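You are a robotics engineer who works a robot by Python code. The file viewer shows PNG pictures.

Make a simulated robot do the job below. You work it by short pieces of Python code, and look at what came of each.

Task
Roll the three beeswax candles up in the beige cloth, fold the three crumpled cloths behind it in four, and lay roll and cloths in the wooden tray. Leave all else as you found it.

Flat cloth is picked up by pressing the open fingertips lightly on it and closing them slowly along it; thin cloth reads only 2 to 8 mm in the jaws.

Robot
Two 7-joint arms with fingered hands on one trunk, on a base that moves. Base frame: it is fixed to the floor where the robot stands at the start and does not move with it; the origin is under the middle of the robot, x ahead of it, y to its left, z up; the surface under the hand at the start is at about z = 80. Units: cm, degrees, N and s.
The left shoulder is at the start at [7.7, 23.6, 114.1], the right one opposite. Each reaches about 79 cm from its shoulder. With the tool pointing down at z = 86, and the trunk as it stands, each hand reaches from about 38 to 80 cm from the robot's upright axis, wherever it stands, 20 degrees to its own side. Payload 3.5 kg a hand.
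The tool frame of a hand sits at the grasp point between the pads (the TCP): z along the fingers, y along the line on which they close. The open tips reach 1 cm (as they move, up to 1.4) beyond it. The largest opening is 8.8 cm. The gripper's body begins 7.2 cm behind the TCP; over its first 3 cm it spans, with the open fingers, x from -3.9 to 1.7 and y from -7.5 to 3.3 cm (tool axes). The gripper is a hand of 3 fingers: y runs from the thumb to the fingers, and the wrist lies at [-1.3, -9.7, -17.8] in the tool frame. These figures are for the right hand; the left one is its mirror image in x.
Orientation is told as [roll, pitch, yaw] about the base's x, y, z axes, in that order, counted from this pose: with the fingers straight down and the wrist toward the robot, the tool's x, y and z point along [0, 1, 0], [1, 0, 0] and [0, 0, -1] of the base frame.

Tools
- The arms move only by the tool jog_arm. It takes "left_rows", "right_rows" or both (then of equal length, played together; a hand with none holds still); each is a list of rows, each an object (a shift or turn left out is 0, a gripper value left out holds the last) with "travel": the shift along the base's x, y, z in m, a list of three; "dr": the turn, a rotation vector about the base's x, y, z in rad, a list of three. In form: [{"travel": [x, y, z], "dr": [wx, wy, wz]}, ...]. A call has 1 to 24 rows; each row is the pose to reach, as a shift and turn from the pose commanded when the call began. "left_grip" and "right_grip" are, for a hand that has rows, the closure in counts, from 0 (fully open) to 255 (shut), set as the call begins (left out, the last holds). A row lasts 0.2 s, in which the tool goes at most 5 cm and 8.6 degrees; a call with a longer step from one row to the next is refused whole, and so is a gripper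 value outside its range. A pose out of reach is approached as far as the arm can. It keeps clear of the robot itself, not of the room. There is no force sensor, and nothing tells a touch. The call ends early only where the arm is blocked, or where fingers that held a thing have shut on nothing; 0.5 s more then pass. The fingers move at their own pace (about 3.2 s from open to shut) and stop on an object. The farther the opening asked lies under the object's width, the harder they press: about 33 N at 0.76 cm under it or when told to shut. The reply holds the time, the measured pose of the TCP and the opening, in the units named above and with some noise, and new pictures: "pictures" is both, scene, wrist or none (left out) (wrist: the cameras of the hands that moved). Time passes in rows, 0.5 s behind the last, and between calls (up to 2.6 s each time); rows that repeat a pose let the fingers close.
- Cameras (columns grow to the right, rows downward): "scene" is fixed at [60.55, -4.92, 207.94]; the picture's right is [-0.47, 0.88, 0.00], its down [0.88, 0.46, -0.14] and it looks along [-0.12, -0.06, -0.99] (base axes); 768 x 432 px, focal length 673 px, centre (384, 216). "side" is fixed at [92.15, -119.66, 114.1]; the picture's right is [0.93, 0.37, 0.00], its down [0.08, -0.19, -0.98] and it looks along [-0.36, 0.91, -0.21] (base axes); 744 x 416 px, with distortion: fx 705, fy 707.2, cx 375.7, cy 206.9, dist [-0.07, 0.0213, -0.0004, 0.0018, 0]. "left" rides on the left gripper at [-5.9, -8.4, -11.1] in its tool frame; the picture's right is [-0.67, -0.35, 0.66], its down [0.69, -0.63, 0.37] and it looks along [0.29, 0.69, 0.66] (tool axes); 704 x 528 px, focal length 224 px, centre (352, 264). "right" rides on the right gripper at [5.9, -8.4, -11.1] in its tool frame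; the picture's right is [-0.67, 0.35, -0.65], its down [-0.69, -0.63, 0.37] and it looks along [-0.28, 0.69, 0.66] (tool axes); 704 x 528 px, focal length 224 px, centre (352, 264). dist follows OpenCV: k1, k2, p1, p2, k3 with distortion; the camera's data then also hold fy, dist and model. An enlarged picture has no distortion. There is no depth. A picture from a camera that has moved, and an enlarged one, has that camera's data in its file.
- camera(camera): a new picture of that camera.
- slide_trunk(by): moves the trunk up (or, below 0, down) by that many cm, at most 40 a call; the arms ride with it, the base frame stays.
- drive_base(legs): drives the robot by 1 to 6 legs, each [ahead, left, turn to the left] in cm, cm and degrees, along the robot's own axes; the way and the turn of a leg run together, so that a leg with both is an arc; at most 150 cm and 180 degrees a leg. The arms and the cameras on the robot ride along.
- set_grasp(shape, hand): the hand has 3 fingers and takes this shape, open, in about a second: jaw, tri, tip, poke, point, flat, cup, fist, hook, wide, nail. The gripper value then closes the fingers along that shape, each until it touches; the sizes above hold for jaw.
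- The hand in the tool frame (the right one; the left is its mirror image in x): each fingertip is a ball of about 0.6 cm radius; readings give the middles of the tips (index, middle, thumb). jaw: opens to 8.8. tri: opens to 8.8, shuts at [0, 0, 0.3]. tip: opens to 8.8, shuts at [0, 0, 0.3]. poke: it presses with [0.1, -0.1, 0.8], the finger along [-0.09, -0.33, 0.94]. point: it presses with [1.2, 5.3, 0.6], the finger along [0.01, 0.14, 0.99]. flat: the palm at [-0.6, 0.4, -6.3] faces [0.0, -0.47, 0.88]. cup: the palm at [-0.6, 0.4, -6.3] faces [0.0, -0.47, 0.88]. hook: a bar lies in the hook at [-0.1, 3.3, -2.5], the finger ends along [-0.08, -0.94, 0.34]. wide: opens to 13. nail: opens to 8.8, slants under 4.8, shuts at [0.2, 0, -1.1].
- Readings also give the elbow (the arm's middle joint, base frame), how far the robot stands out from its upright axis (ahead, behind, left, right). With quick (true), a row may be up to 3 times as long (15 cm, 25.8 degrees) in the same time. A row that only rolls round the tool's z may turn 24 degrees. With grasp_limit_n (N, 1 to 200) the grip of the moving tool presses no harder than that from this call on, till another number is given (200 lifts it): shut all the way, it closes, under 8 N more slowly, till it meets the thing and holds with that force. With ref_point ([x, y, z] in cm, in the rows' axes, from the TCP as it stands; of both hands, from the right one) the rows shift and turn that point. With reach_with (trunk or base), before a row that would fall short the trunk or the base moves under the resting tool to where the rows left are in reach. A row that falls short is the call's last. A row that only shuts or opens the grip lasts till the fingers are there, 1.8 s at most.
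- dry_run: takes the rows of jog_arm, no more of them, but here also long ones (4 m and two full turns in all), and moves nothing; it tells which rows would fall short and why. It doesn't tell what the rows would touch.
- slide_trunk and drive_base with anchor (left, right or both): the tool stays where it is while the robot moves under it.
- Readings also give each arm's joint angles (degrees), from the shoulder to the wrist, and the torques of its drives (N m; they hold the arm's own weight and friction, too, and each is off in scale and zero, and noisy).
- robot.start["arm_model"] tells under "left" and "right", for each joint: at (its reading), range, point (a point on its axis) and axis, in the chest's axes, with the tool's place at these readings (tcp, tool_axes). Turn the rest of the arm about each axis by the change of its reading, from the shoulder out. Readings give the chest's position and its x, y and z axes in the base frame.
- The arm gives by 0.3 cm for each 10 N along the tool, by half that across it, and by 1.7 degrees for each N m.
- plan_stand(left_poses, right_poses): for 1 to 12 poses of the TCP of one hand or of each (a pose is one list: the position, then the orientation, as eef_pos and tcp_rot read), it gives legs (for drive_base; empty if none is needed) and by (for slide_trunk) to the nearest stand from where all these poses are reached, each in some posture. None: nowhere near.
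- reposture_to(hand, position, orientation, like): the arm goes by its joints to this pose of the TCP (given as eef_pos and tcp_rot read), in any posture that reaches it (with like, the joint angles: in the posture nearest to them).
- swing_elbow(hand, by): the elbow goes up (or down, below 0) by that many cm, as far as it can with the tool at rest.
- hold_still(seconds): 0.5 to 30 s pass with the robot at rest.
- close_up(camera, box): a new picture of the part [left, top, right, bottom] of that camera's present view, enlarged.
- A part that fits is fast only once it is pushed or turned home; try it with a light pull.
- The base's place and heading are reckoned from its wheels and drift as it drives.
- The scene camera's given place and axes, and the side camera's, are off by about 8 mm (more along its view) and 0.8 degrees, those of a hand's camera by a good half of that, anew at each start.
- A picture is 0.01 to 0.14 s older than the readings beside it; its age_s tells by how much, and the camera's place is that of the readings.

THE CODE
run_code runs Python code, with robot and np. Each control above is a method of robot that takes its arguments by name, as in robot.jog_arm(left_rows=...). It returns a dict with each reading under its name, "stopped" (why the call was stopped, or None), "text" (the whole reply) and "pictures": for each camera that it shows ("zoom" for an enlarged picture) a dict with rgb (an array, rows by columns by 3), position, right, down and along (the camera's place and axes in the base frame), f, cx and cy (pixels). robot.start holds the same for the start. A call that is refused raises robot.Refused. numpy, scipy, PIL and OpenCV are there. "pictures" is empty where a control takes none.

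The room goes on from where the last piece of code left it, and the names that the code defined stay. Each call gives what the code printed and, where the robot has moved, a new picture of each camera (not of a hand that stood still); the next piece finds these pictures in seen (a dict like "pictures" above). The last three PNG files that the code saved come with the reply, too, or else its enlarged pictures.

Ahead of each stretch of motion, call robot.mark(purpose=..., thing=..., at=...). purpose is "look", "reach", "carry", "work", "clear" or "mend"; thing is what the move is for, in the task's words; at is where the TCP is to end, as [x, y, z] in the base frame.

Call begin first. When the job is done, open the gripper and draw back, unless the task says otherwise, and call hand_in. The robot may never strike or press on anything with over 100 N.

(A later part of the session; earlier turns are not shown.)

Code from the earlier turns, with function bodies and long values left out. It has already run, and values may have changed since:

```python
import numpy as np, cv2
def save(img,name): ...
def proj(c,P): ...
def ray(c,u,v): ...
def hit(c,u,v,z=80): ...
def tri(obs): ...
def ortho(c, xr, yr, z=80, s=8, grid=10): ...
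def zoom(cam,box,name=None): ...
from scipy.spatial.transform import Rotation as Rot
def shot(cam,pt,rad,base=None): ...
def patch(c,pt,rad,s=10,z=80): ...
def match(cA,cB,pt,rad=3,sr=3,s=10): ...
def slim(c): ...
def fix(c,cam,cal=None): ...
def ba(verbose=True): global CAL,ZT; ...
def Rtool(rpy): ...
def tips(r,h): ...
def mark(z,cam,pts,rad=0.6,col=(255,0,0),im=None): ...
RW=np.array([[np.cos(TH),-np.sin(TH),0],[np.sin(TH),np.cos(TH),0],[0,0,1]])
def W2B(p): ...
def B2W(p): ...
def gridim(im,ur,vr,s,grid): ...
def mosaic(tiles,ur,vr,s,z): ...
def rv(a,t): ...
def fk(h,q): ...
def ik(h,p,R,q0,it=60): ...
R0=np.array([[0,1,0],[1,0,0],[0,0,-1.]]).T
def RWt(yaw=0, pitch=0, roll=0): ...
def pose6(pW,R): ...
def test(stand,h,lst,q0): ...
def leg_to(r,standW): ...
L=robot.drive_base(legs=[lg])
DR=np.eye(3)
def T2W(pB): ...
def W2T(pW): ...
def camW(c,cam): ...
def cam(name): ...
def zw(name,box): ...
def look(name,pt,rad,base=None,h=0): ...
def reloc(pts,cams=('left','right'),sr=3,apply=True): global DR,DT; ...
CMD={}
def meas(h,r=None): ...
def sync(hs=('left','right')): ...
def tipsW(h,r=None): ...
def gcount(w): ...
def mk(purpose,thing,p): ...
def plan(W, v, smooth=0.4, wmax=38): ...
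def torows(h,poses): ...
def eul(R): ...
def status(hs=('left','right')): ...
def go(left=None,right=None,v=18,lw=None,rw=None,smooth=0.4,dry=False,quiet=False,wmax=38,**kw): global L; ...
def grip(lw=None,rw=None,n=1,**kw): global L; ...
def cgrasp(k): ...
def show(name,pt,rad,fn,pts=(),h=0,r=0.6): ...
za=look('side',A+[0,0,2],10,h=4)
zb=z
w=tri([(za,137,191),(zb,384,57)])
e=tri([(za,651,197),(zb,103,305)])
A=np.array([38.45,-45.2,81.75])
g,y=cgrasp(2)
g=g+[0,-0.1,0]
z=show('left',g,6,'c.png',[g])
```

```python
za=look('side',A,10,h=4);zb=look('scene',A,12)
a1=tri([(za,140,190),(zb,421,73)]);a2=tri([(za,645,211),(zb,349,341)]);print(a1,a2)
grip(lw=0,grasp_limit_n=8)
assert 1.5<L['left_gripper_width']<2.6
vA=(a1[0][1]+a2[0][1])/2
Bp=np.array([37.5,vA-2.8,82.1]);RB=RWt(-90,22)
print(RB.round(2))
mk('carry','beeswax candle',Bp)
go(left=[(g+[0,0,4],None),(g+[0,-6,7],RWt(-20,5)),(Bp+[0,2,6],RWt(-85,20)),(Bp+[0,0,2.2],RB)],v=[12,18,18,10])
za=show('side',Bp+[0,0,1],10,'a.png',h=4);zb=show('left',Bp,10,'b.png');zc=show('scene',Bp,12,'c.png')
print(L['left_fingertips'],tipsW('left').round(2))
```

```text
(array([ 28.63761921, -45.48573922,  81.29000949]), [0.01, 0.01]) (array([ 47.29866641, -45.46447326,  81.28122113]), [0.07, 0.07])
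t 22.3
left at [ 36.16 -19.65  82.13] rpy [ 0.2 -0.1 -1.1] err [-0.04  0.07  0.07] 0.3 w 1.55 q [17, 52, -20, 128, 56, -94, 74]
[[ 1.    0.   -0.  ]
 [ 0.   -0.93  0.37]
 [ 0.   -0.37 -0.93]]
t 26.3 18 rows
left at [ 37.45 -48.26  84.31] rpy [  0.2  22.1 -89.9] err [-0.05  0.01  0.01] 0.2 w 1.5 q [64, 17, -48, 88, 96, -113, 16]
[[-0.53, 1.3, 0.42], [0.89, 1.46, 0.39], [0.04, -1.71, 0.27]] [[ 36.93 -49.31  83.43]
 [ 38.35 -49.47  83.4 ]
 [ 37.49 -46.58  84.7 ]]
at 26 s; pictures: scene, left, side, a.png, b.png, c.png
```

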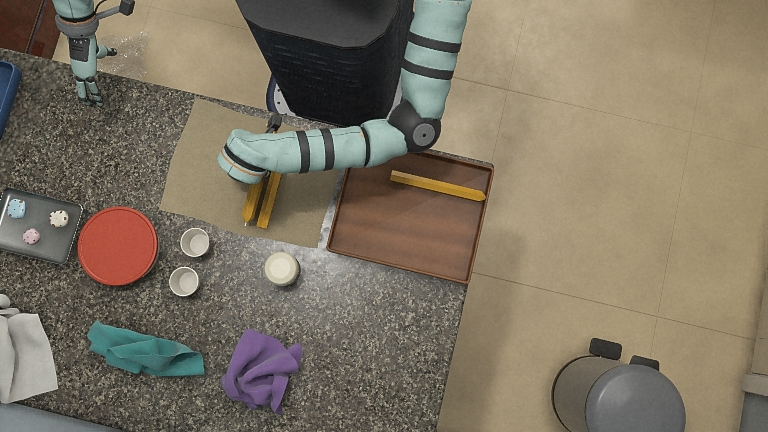

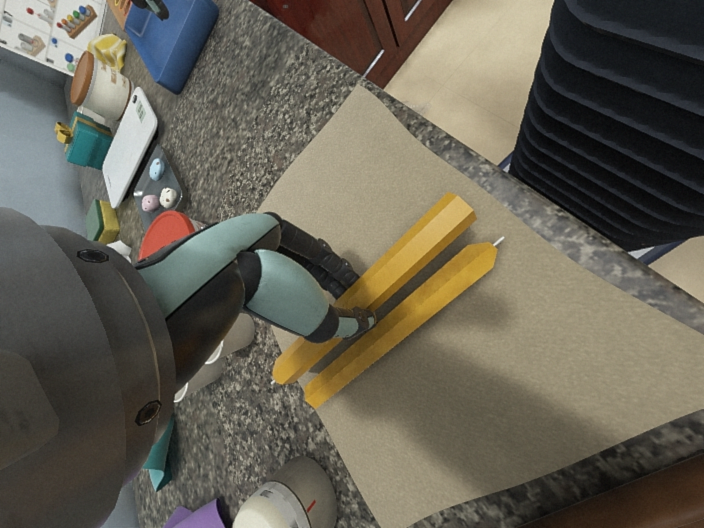

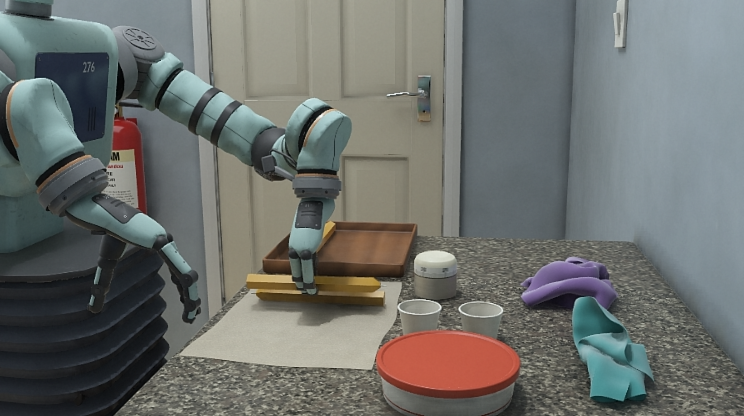

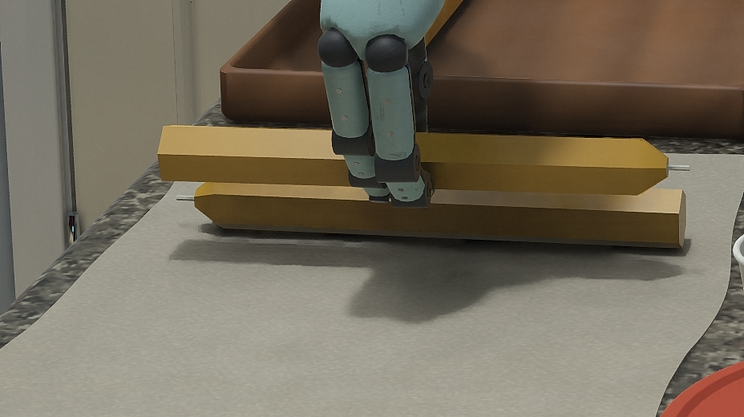

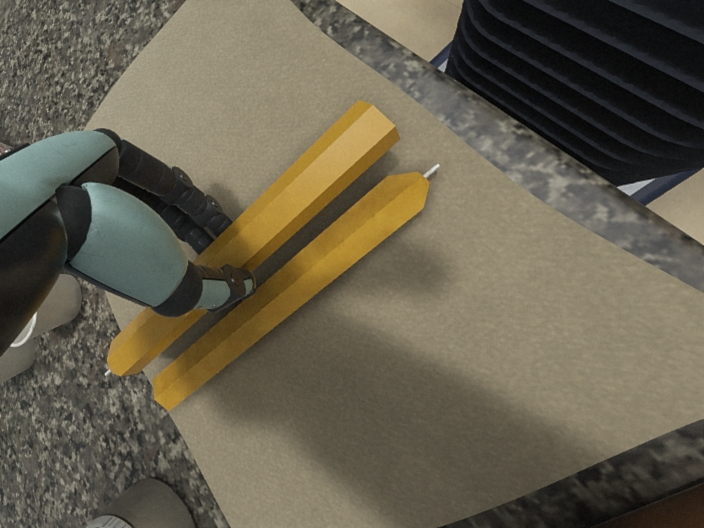

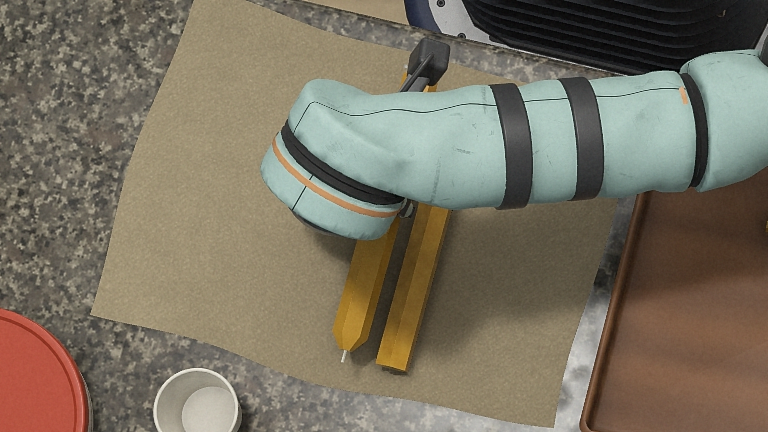

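```python
print(tri([(za,667,168),(zc,346,349),(zb,111,370)]),tri([(za,161,153),(zb,380,121)]))
```

```text
(array([ 47.13891294, -47.88871829,  84.21323576]), [0.19, 0.13, 0.26]) (array([ 28.46705446, -47.81734491,  83.78386429]), [0.24, 0.24])
at 26 s; pictures: none, as the robot has not moved
```

```python
sync(['left'])
B1=np.array([37.45,-48.86,81.88])
mk('carry','beeswax candle',B1)
go(left=[(B1+[0,0,.9],None),(B1,None)],v=[5,3])
grip(lw=2.6)
print(tipsW('left').round(2))
Rn=RWt(-90,28);f=np.array([0,1.9,.35])   # finger tips in tool axes
Pn=np.array([37.45,-49.2,81.55])-Rn@f
print(Pn)
mk('work','beeswax candles',Pn)
go(left=[(B1+[0,0.05,.7],Rn),(Pn,None)],v=[2.5,1.8],lw=2.9)
print(tipsW('left').round(2))
za=show('side',Bp+[0,0,1],10,'a.png',h=4);zb=show('left',Bp,10,'b.png');zc=show('scene',Bp,12,'c.png')
```

```text
t 27.9 6 rows
left at [ 37.51 -48.88  81.87] rpy [  0.2  22.  -89.8] err [ 0.06 -0.02 -0.01] 0.1 w 1.5 q [62, 15, -49, 85, 92, -110, 12]
t 29.2
left at [ 37.5  -48.88  81.89] rpy [  0.2  22.  -89.8] err [ 0.05 -0.02  0.01] 0.1 w 2.45 q [62, 15, -49, 85, 92, -110, 12]
[[ 37.03 -50.53  80.77]
 [ 38.45 -50.57  80.79]
 [ 37.53 -46.91  82.38]]
[ 37.45       -47.68671462  82.75102763]
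t 30.7 7 rows
left at [ 37.47 -47.74  82.78] rpy [ -0.4  27.7 -90.4] err [ 0.02 -0.06  0.03] 0.5 w 2.55 q [65, 15, -50, 84, 96, -117, 17]
[[ 36.97 -49.26  81.51]
 [ 38.44 -49.32  81.52]
 [ 37.49 -45.73  83.48]]
at 31 s; pictures: scene, left, side, a.png, b.png, c.png
```

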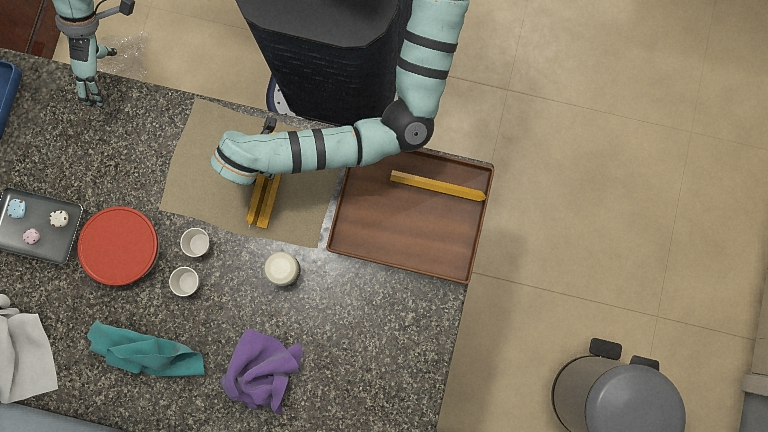

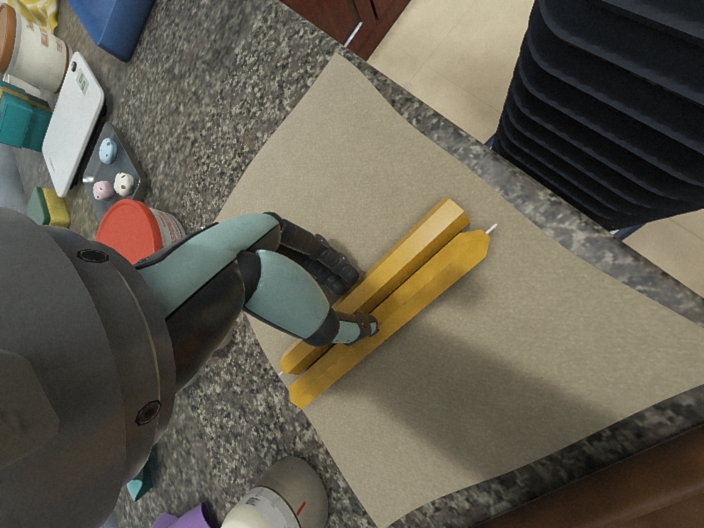

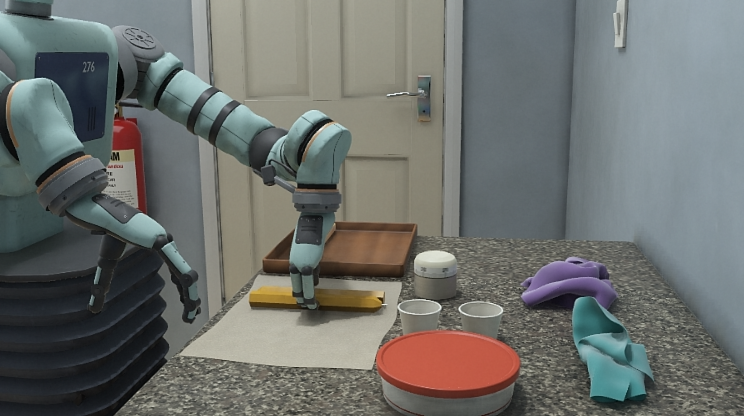

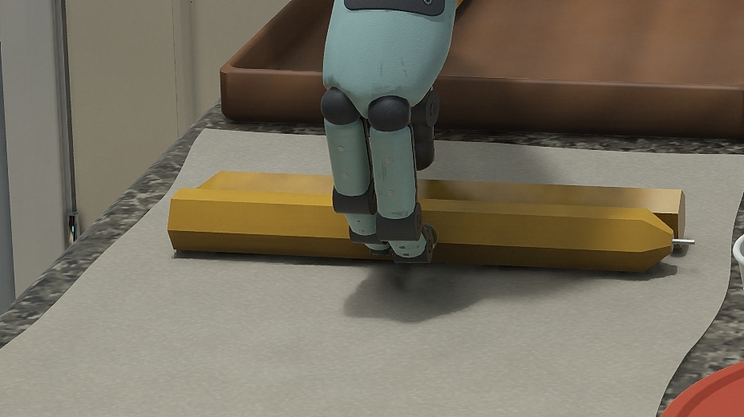

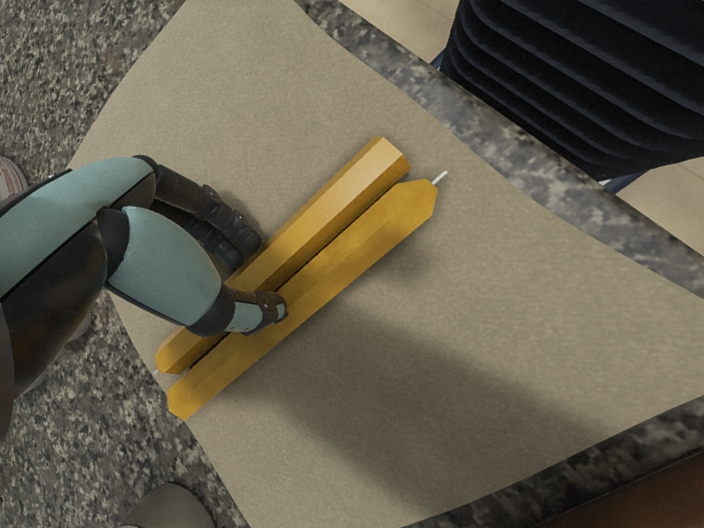

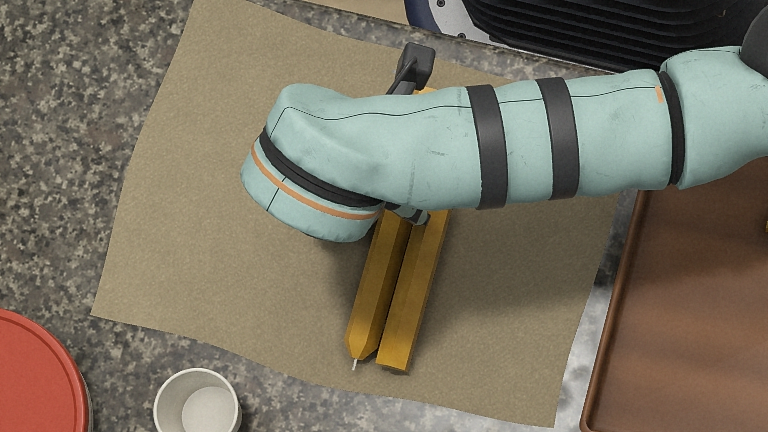

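```python
g,y=cgrasp(1);g=g+[0,-0.1,0]
mk('reach','beeswax candle',g+[0,0,.3])
p0=CMD['left'][0]
go(left=[(p0+[0,-.7,2],None),(p0+[0,0,5],RWt(-85,22)),(g+[1,-3,7],RWt(y-5)),(g+[0,0,3.5],RWt(y)),(g+[0,0,.3],None)],v=[7,14,20,12,7],lw=3.6)
grip(lw=0,grasp_limit_n=8)
assert 1.3<L['left_gripper_width']<2.6
zc=show('scene',Bp,12,'c.png')
save(gridim(ortho(zc,(24,52),(-60,-32),z=81.28,s=25,grid=0),(24,52),(-60,-32),25,2),'a.png')
```

```text
t 35.5 20 rows
left at [ 31.63 -14.74  82.08] rpy [ 0.   0.  -0.1] err [0.04 0.04 0.02] 0.0 w 3.27 q [1, 56, -8, 134, 56, -87, 67]
t 37.0
left at [ 31.64 -14.78  82.1 ] rpy [ 0.   0.  -0.1] err [0.05 0.01 0.04] 0.0 w 1.68 q [1, 56, -8, 134, 56, -87, 67]
at 37 s; pictures: scene, left, side, c.png, a.png
```

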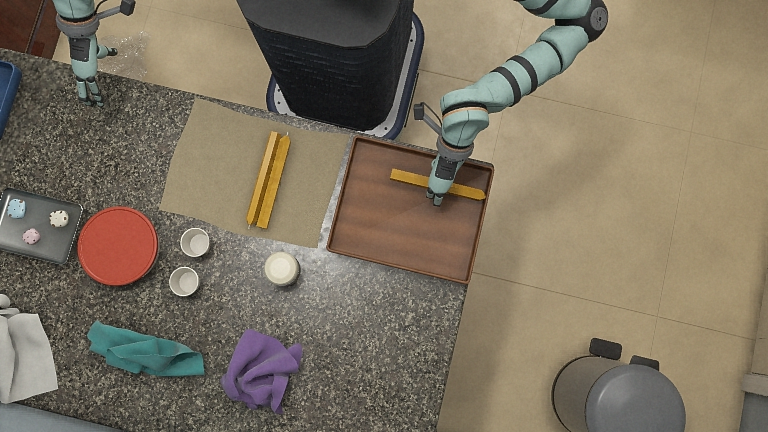

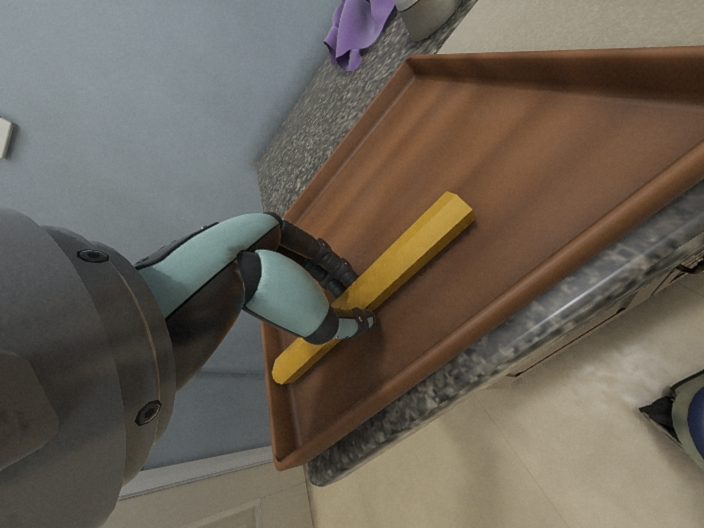

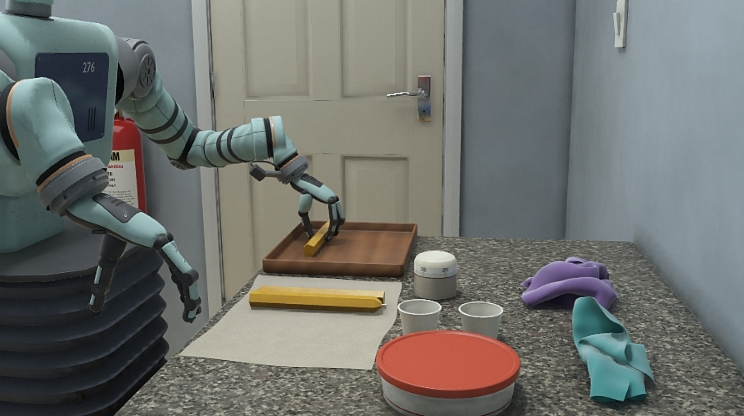

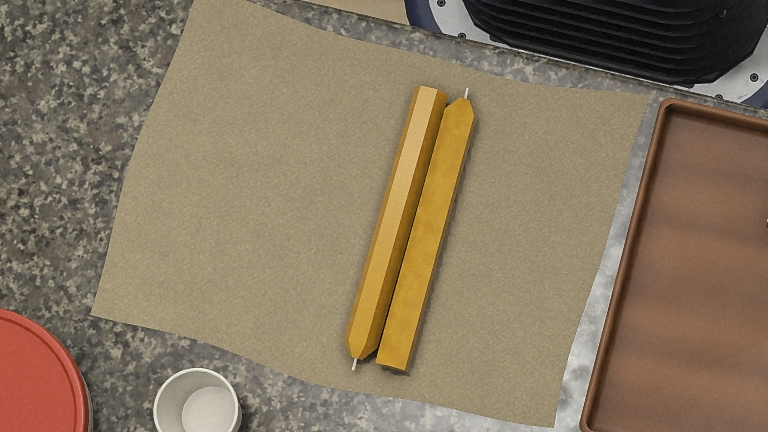

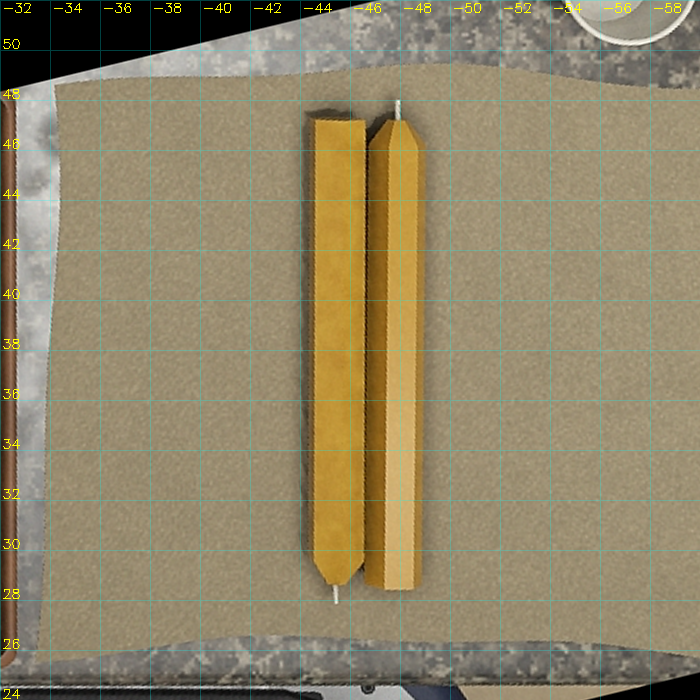

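```python
Cp=np.array([37.5,-46.8,83.65])
mk('carry','beeswax candle',Cp)
go(left=[(g+[0,0,4],None),(g+[1,-6,8],RWt(-20)),(Cp+[0,2,5],RWt(-85)),(Cp+[0,0,1.3],RWt(-90.3))],v=[12,18,18,8])
za=show('side',Cp,10,'a.png',h=4);zb=show('left',Cp,10,'b.png');zc=show('scene',Cp,12,'c.png')
print(L['left_fingertips'],tipsW('left').round(2))
```

```text
t 41.5 18 rows
left at [ 37.51 -46.85  84.95] rpy [ -0.1  -0.4 -90.4] err [ 0.01 -0.05 -0.  ] 0.4 w 1.68 q [53, 26, -40, 97, 97, -92, -3]
[[-0.6, 1.26, 0.43], [0.87, 1.33, 0.36], [0.03, -1.83, 0.21]] [[ 36.9  -48.11  84.53]
 [ 38.37 -48.19  84.6 ]
 [ 37.55 -45.02  84.73]]
at 42 s; pictures: scene, left, side, a.png, b.png, c.png
```

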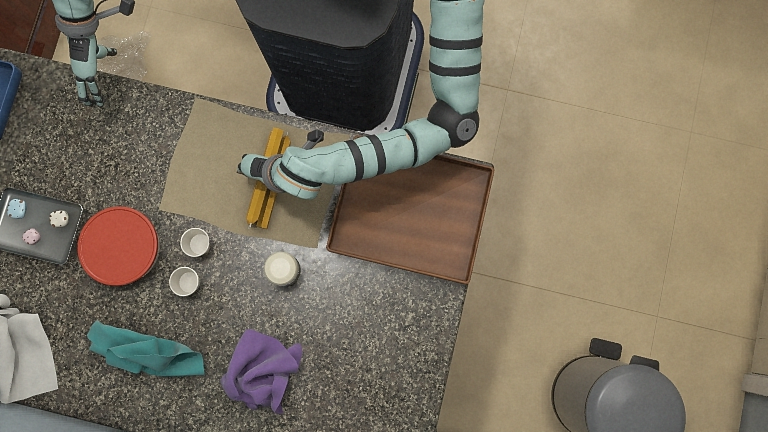

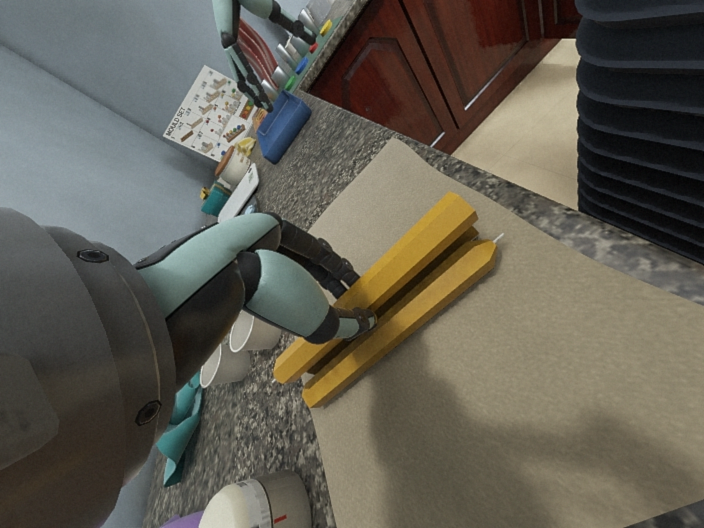

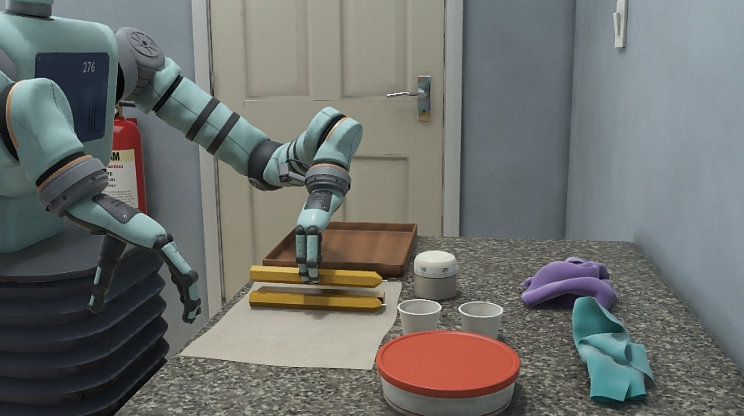

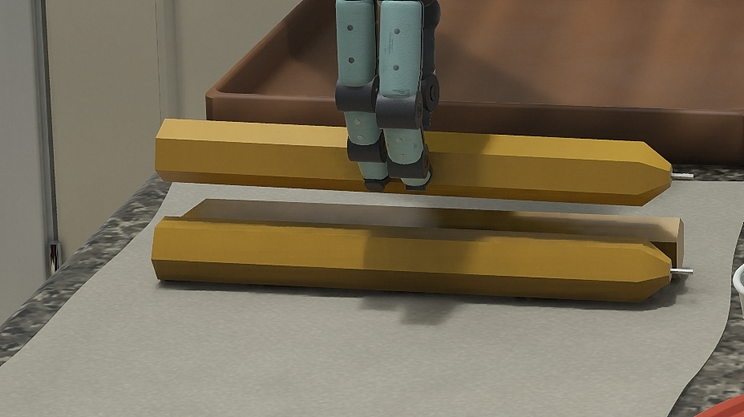

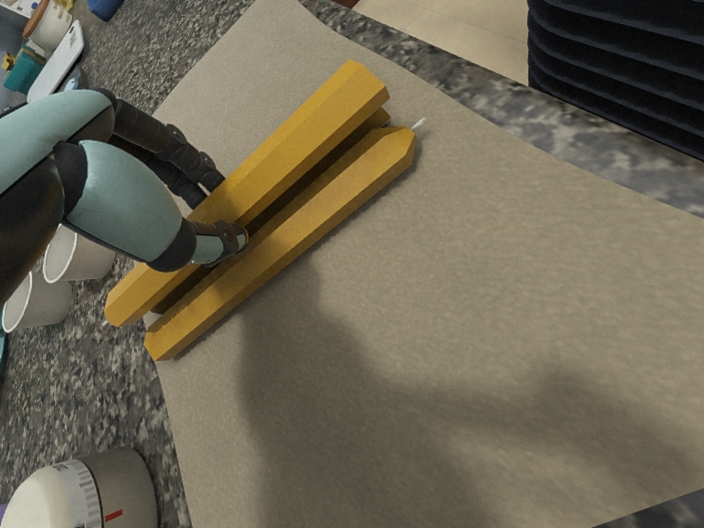

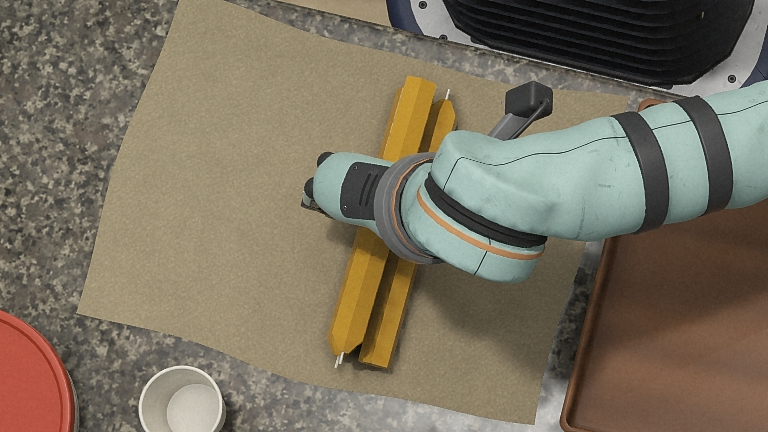

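```python
t1=tri([(za,671,176),(zc,342,352)]);t2=tri([(za,159,147),(zc,420,82)]);print(t1,t2)
c=(t1[0]+t2[0])/2;d=np.array([0,-46.62,83.22])-c;d[0]=0;print(c,d)
assert np.abs(d).max()<2
p0=CMD['left'][0]
go(left=[(p0+d*[1,1,.4],None),(p0+d,None)],v=[3,2])
grip(lw=2.9)
za=show('side',Cp,10,'a.png',h=4);zb=show('left',Cp,10,'b.png');zc=show('scene',Cp,12,'c.png')
```

```text
(array([ 47.1737568 , -47.02658699,  84.46120616]), [0.02, 0.02]) (array([ 28.54672714, -46.71219871,  84.70437741]), [0.12, 0.12])
[ 37.86024197 -46.86939285  84.58279179] [ 0.          0.24939285 -1.36279179]
t 42.9 6 rows
left at [ 37.51 -46.54  83.7 ] rpy [ -0.1  -0.4 -90.3] err [0.01 0.01 0.11] 0.4 w 1.7 q [51, 26, -40, 96, 96, -91, -5]
t 44.3
left at [ 37.48 -46.56  83.62] rpy [ -0.1  -0.3 -90.4] err [-0.02 -0.01  0.03] 0.3 w 2.9 q [51, 25, -40, 96, 96, -91, -6]
at 45 s; pictures: scene, left, side, a.png, b.png, c.png
```

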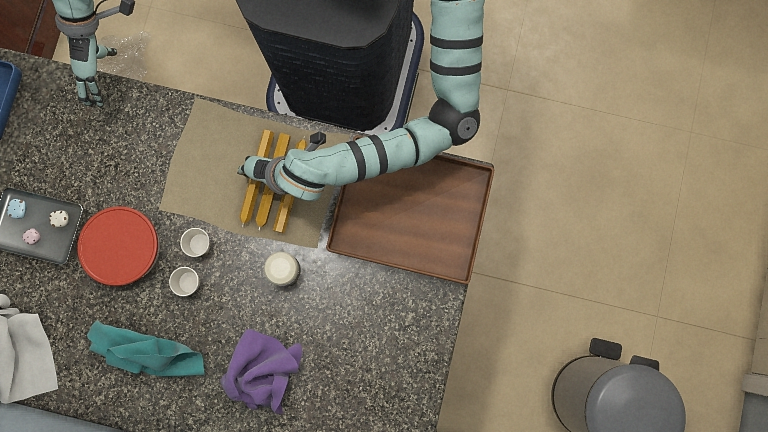

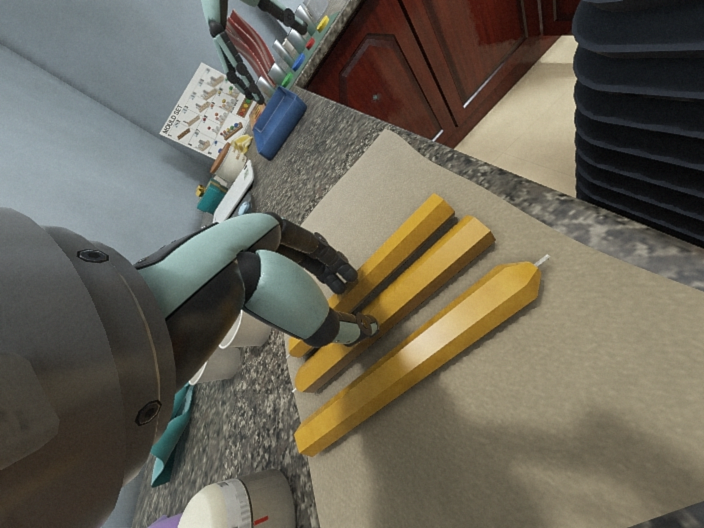

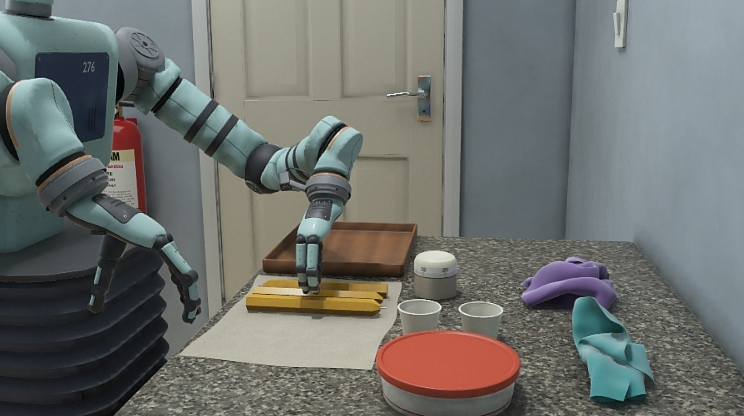

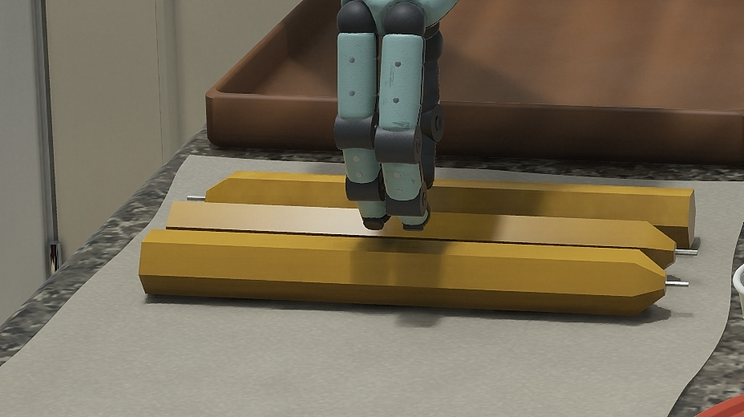

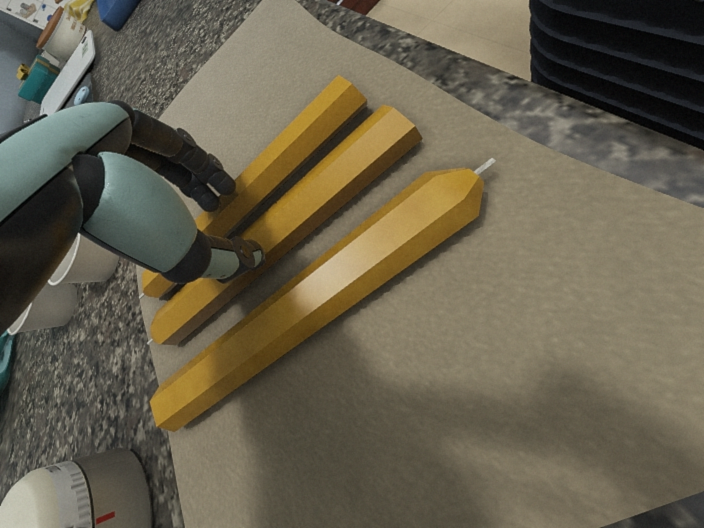

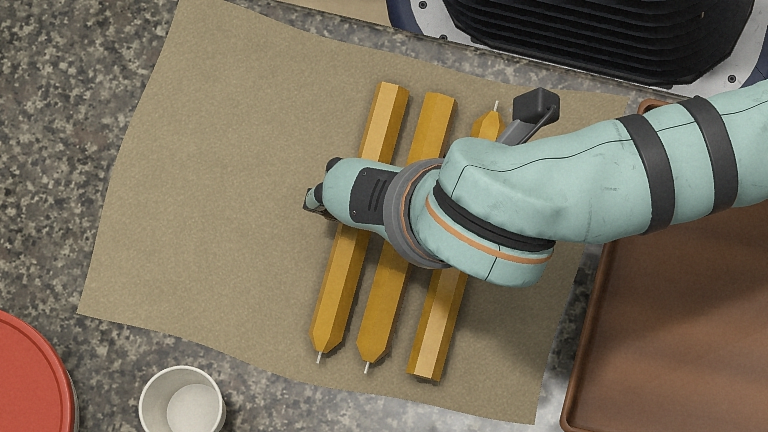

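```python
for nm,a,b in(('B',(320,352),(668,283)),('C',(369,361),(676,252))): print(nm,tri([(zc,*a),(za,*b)]))
print('A',hit(zc,424,376,81.28),hit(zc,494,111,81.28),'C',hit(zc,440,95,81.28),'B',hit(zc,395,85,81.28))
save(gridim(ortho(zc,(24,52),(-68,-30),z=80.15,s=25,grid=0),(24,52),(-68,-30),25,2),'a.png')
sync()
PLh=np.array([30.5,-37.15,81.05]);PRh=np.array([44,-37.65,81.05])
p0=CMD['left'][0]
WL=[(p0+[-1,1,2.5],None),(PLh+[0,-1,6],RWt(-90)),(PLh+[0,0,3],None),(PLh,None)]
WR=[(CMD['right'][0]+[3,6,0],RWt(15)),(PRh+[0,-4,7],RWt(90)),(PRh+[0,0,3],None),(PRh,None)]
r=go(left=WL,right=WR,v=[14,20,10,5],dry=True)
```

```text
B (array([ 47.2957563 , -49.14514788,  81.27668852]), [0.02, 0.02])
C (array([ 47.12720781, -45.83569016,  81.22937058]), [0.03, 0.03])
A [ 47.20733577 -42.02665379  81.28      ] [ 28.65226764 -42.04901412  81.28      ] C [ 28.43749144 -45.87899392  81.28      ] B [ 28.48262984 -49.01701823  81.28      ]
21 rows; right hand would fall short: row 8, 9, 10, 11, 12, 13, 14, 15, 16, 17, 18, 19, 20, 21 (row 8: joint 1, 2 at its end (1 is at the shoulder); short by 1.7 cm and 4.0 degrees; another posture of the arm reaches the last pose; with reach_with the robot looks for a place from which the rows are in reach)
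left fingertips at the last pose, as now bent (base frame): [[38.8, -31.1, 80.7], [40.2, -30.7, 80.7], [38.3, -26.8, 80.7]]
right fingertips at the last pose, as now bent (base frame): [[50.3, -21.6, 81.0], [51.6, -21.1, 80.9], [53.1, -31.1, 81.1]]
at 45 s; pictures: scene, side, a.png
```

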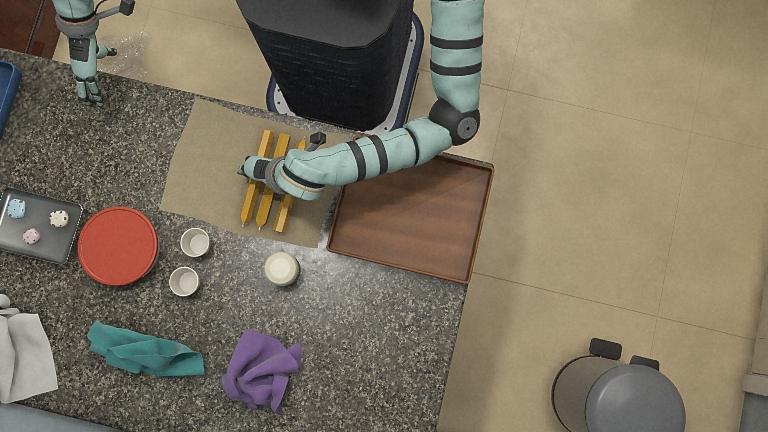

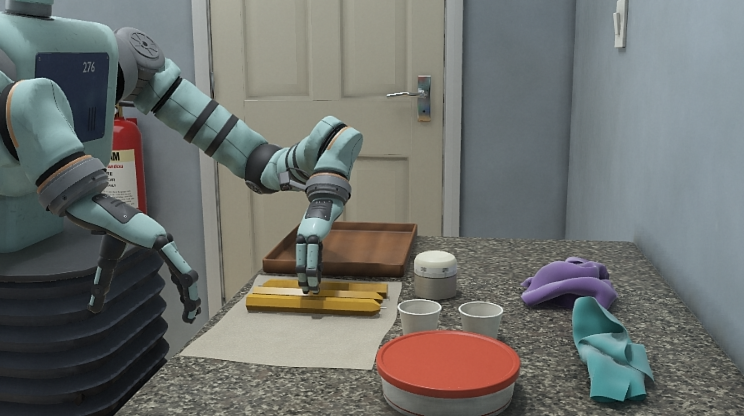

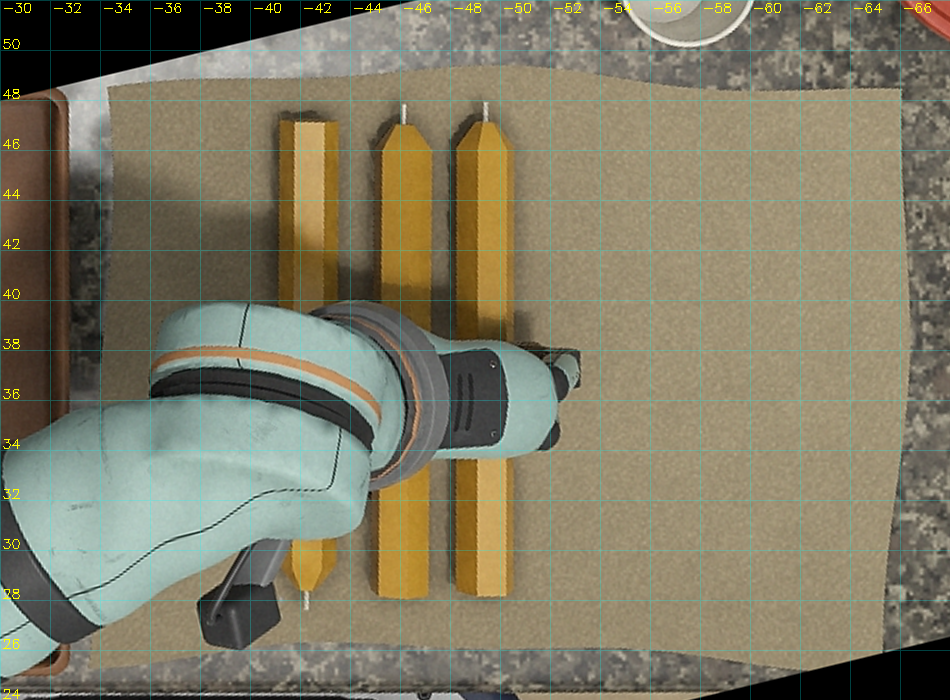

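```python
def chest(r=None):
    r=r or L;return T2W(r['chest position']),DR@RW.T@np.array(r['chest axes']).T
def ikW(h,p,R,q0):
    cp,cR=chest();q,e,pts=ik(h,cR.T@(np.array(p)-cp),cR.T@R,q0);return q,e,pts@cR.T+cp
def fkW(h,q):
    cp,cR=chest();p,R,pts,_=fk(h,q);return cR@p+cp,cR@R,pts@cR.T+cp
print(fkW('right',L['right_joint angles'])[0],meas('right')[0])
tgt=np.array([42,-50,95.]);Rt=RWt(80)
q1,e,pts=ikW('right',tgt,Rt,[55,25,-40,95,95,-92,-5]);print(q1.round(),e)
q0=np.array(L['right_joint angles'])
for t in np.linspace(0,1,11):
    p,R,pts=fkW('right',q0+(q1-q0)*t);print(p.round(0),eul(R).round(0),'elbow',pts[3].round(0),'wrist',pts[5].round(0))
for p in([44,-37.5,81],[44,-50,85],[44,-64,81],[44,-52,98]):
    print(ikW('right',p,RWt(90),q1)[0].round(),ikW('right',p,RWt(90),q1)[1].round(2))
```

```text
[ 27.86695899 -78.16314111  91.34582717] [ 28.10092635 -78.28852754  91.05      ]
[ 63.  35. -34.  97. 108. -98.   8.] 0.0013490339031630768
[ 28. -78.  91.] [ 0.  0. -0.] elbow [  1. -98. 122.] wrist [ 18. -79. 109.]
[ 30. -83.  93.] [-3. -3. -5.] elbow [ -2. -99. 120.] wrist [ 19. -83. 110.]
[ 31. -87.  93.] [-4. -3. -8.] elbow [  -4. -100.  117.] wrist [ 20. -86. 110.]
[ 32. -89.  92.] [-3. -2. -9.] elbow [  -4. -100.  113.] wrist [ 22. -88. 110.]
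[ 34. -88.  91.] [ 0. -0. -6.] elbow [  -3. -100.  108.] wrist [ 24. -89. 108.]
[ 36. -85.  89.] [4. 2. 1.] elbow [  0. -98. 104.] wrist [ 27. -88. 107.]
[ 38. -80.  88.] [ 8.  2. 12.] elbow [  4. -96. 100.] wrist [ 30. -85. 106.]
[ 41. -73.  88.] [10.  2. 26.] elbow [  9. -94.  98.] wrist [ 34. -81. 106.]
[ 42. -66.  90.] [ 9. -0. 42.] elbow [ 15. -90.  98.] wrist [ 38. -75. 107.]
[ 43. -58.  92.] [ 6. -1. 61.] elbow [ 20. -85.  99.] wrist [ 41. -68. 109.]
[ 42. -50.  95.] [-0. -0. 80.] elbow [ 25. -80. 101.] wrist [ 42. -60. 113.]
[ 62.   8. -38.  63.  90. -85. -21.] 0.0
[ 56.  27. -33.  81. 104. -96. -17.] 0.01
[ 46.  38. -25.  80. 112. -99. -33.] 0.01
[  68.   36.  -32.   88.  121. -105.   -3.] 0.02
at 45 s; pictures: none, as the robot has not moved
```

```python
def told6(p,R): return [float(t) for t in W2T(p)],[float(t) for t in Rot.from_matrix(RW@DR.T@R@R0.T).as_euler('xyz',degrees=True)]
PLh=np.array([30.5,-36.85,81.1]);PRh=np.array([44,-37.3,81.1])
mk('reach','beige cloth',PLh)
p0=CMD['left'][0]
go(left=[(p0+[-.5,.5,2],None),(PLh+[0,-1,5],RWt(-90)),(PLh+[0,0,3],None)],v=[10,14,8],lw=3.1)
mk('reach','beige cloth',PRh)
pp,oo=told6([43,-52,94],RWt(80))
L=robot.reposture_to(hand='right',position=pp,orientation=oo,like=[float(t) for t in q1]);print(L['stopped']);sync(['right']);status()
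go(right=[(PRh+[0,-2,6],RWt(90)),(PRh+[0,0,3],None)],v=[11,6],rw=3.1)
print(tipsW('left').round(2),tipsW('right').round(2))
za=show('side',[37,-38,83],10,'a.png',h=4);zb=show('left',PLh,6,'b.png');zc=show('right',PRh,6,'c.png')
```

```text
t 46.9 9 rows
left at [ 30.5  -36.78  84.11] rpy [  0.    0.1 -90.4] err [0.   0.07 0.01] 0.4 w 3.08 q [38, 43, -34, 119, 101, -92, -3]
None
left at [ 30.52 -36.73  84.1 ] rpy [  0.    0.1 -90.4] err [0.02 0.12 0.  ] 0.4 w 3.08 q [37, 42, -33, 119, 101, -93, -3]
right at [ 43.08 -51.91  93.85] rpy [ 0.1  0.1 80. ] err [0. 0. 0.] 0.0 w 8.78 q [62, 37, -34, 96, 109, -96, 4]
t 53.6 12 rows
right at [ 43.94 -37.47  84.2 ] rpy [-0.1 -0.2 90. ] err [-0.06 -0.17  0.1 ] 0.2 w 3.05 q [66, 12, -42, 69, 95, -85, -15]
[[ 30.04 -38.76  83.81]
 [ 31.37 -38.9   83.74]
 [ 30.57 -34.5   83.76]] [[ 43.44 -35.26  83.94]
 [ 44.8  -35.33  83.96]
 [ 43.97 -39.61  83.86]]
at 54 s; pictures: scene, right, left, side, a.png, b.png, c.png
```

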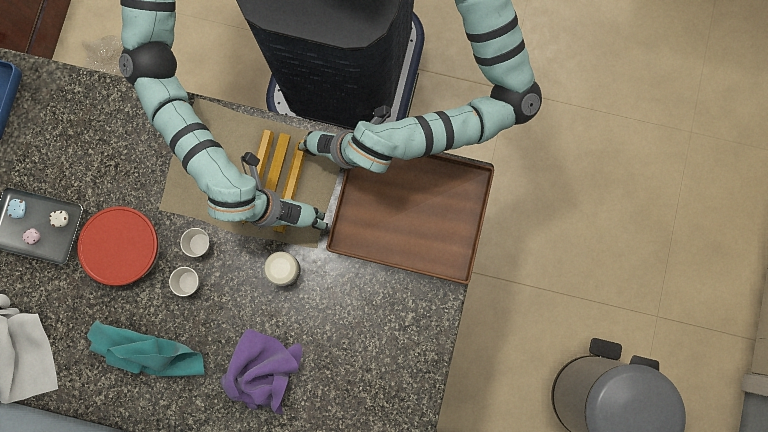

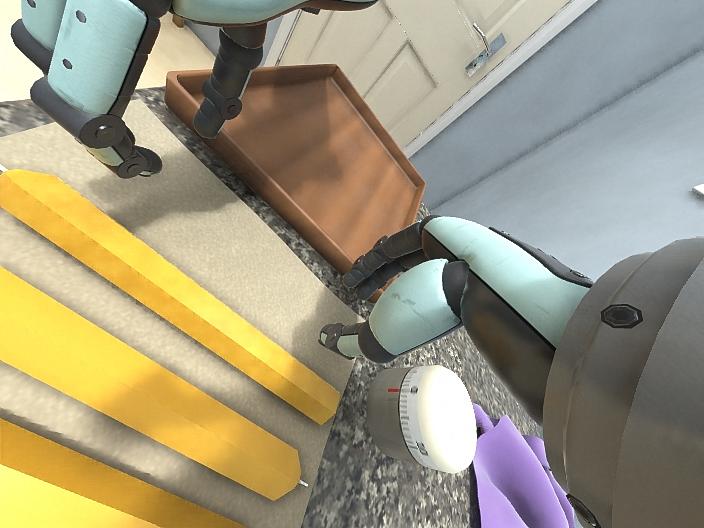

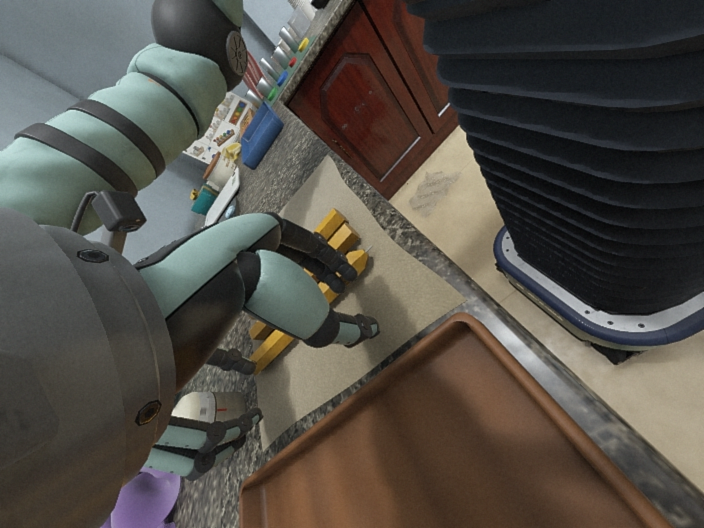

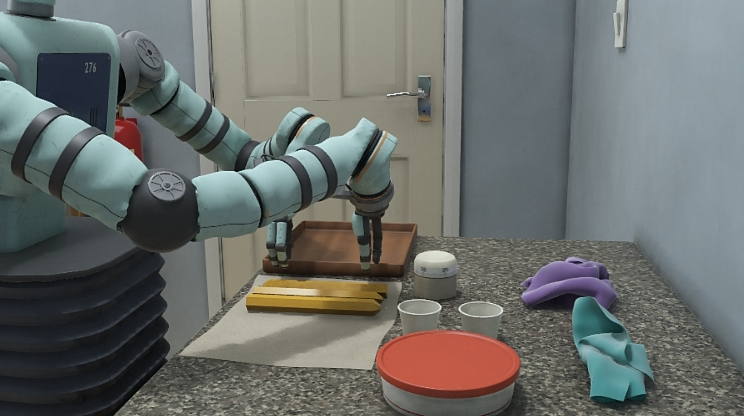

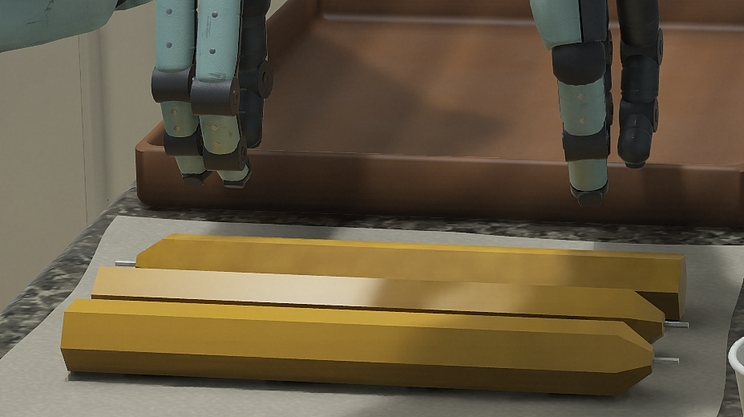

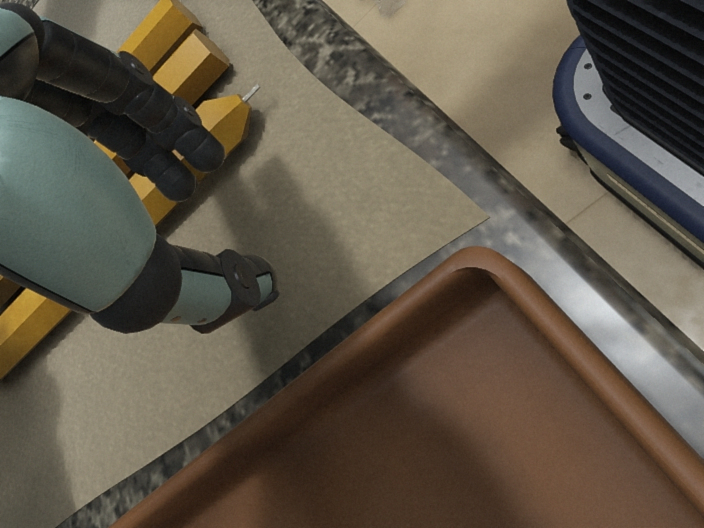

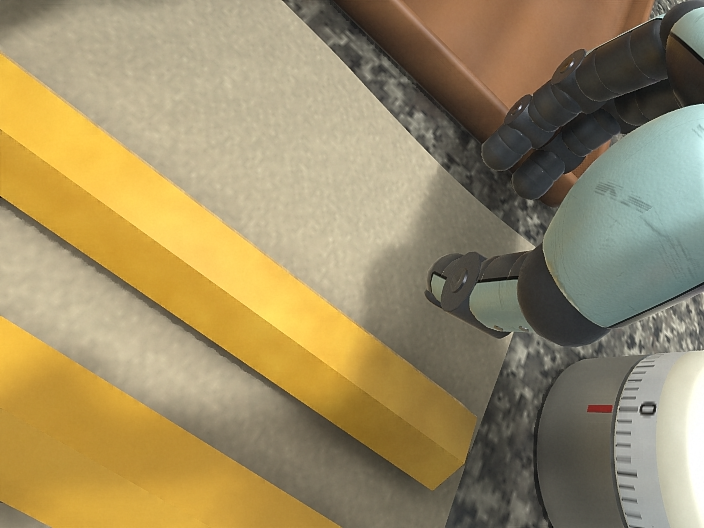

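```python
sync()
PLh=np.array([30.5,-37.0,80.98]);PRh=np.array([44,-37.45,80.93])
go(left=[(PLh+[0,0,.8],None),(PLh,None)],right=[(PRh+[0,0,.8],None),(PRh,None)],v=[6,2.5])
print(tipsW('left').round(2),tipsW('right').round(2),L['left_joint torques'],L['right_joint torques'])
za=show('side',[37,-38,83],10,'a.png',h=4);zb=show('left',PLh,6,'b.png');zc=show('right',PRh,6,'c.png')
```

```text
t 55.7 6 rows
left at [ 30.5  -37.12  81.03] rpy [  0.    0.1 -90.4] err [ 0.   -0.12  0.05] 0.0 w 3.12 q [34, 40, -35, 116, 97, -91, -7]
right at [ 44.01 -37.42  81.03] rpy [ 0.  -0.2 90. ] err [0.01 0.03 0.1 ] 0.1 w 3.1 q [64, 10, -42, 64, 92, -82, -20]
[[ 30.02 -39.21  80.75]
 [ 31.37 -39.26  80.77]
 [ 30.56 -34.95  80.7 ]] [[ 43.51 -35.21  80.77]
 [ 44.87 -35.28  80.79]
 [ 44.04 -39.56  80.69]] [8.9, 3.17, 3.65, 3.07, -0.08, 0.08, -0.04] [13.71, 1.09, 3.72, 2.81, 0.13, 0.18, 0.0]
at 56 s; pictures: scene, right, left, side, a.png, b.png, c.png
```

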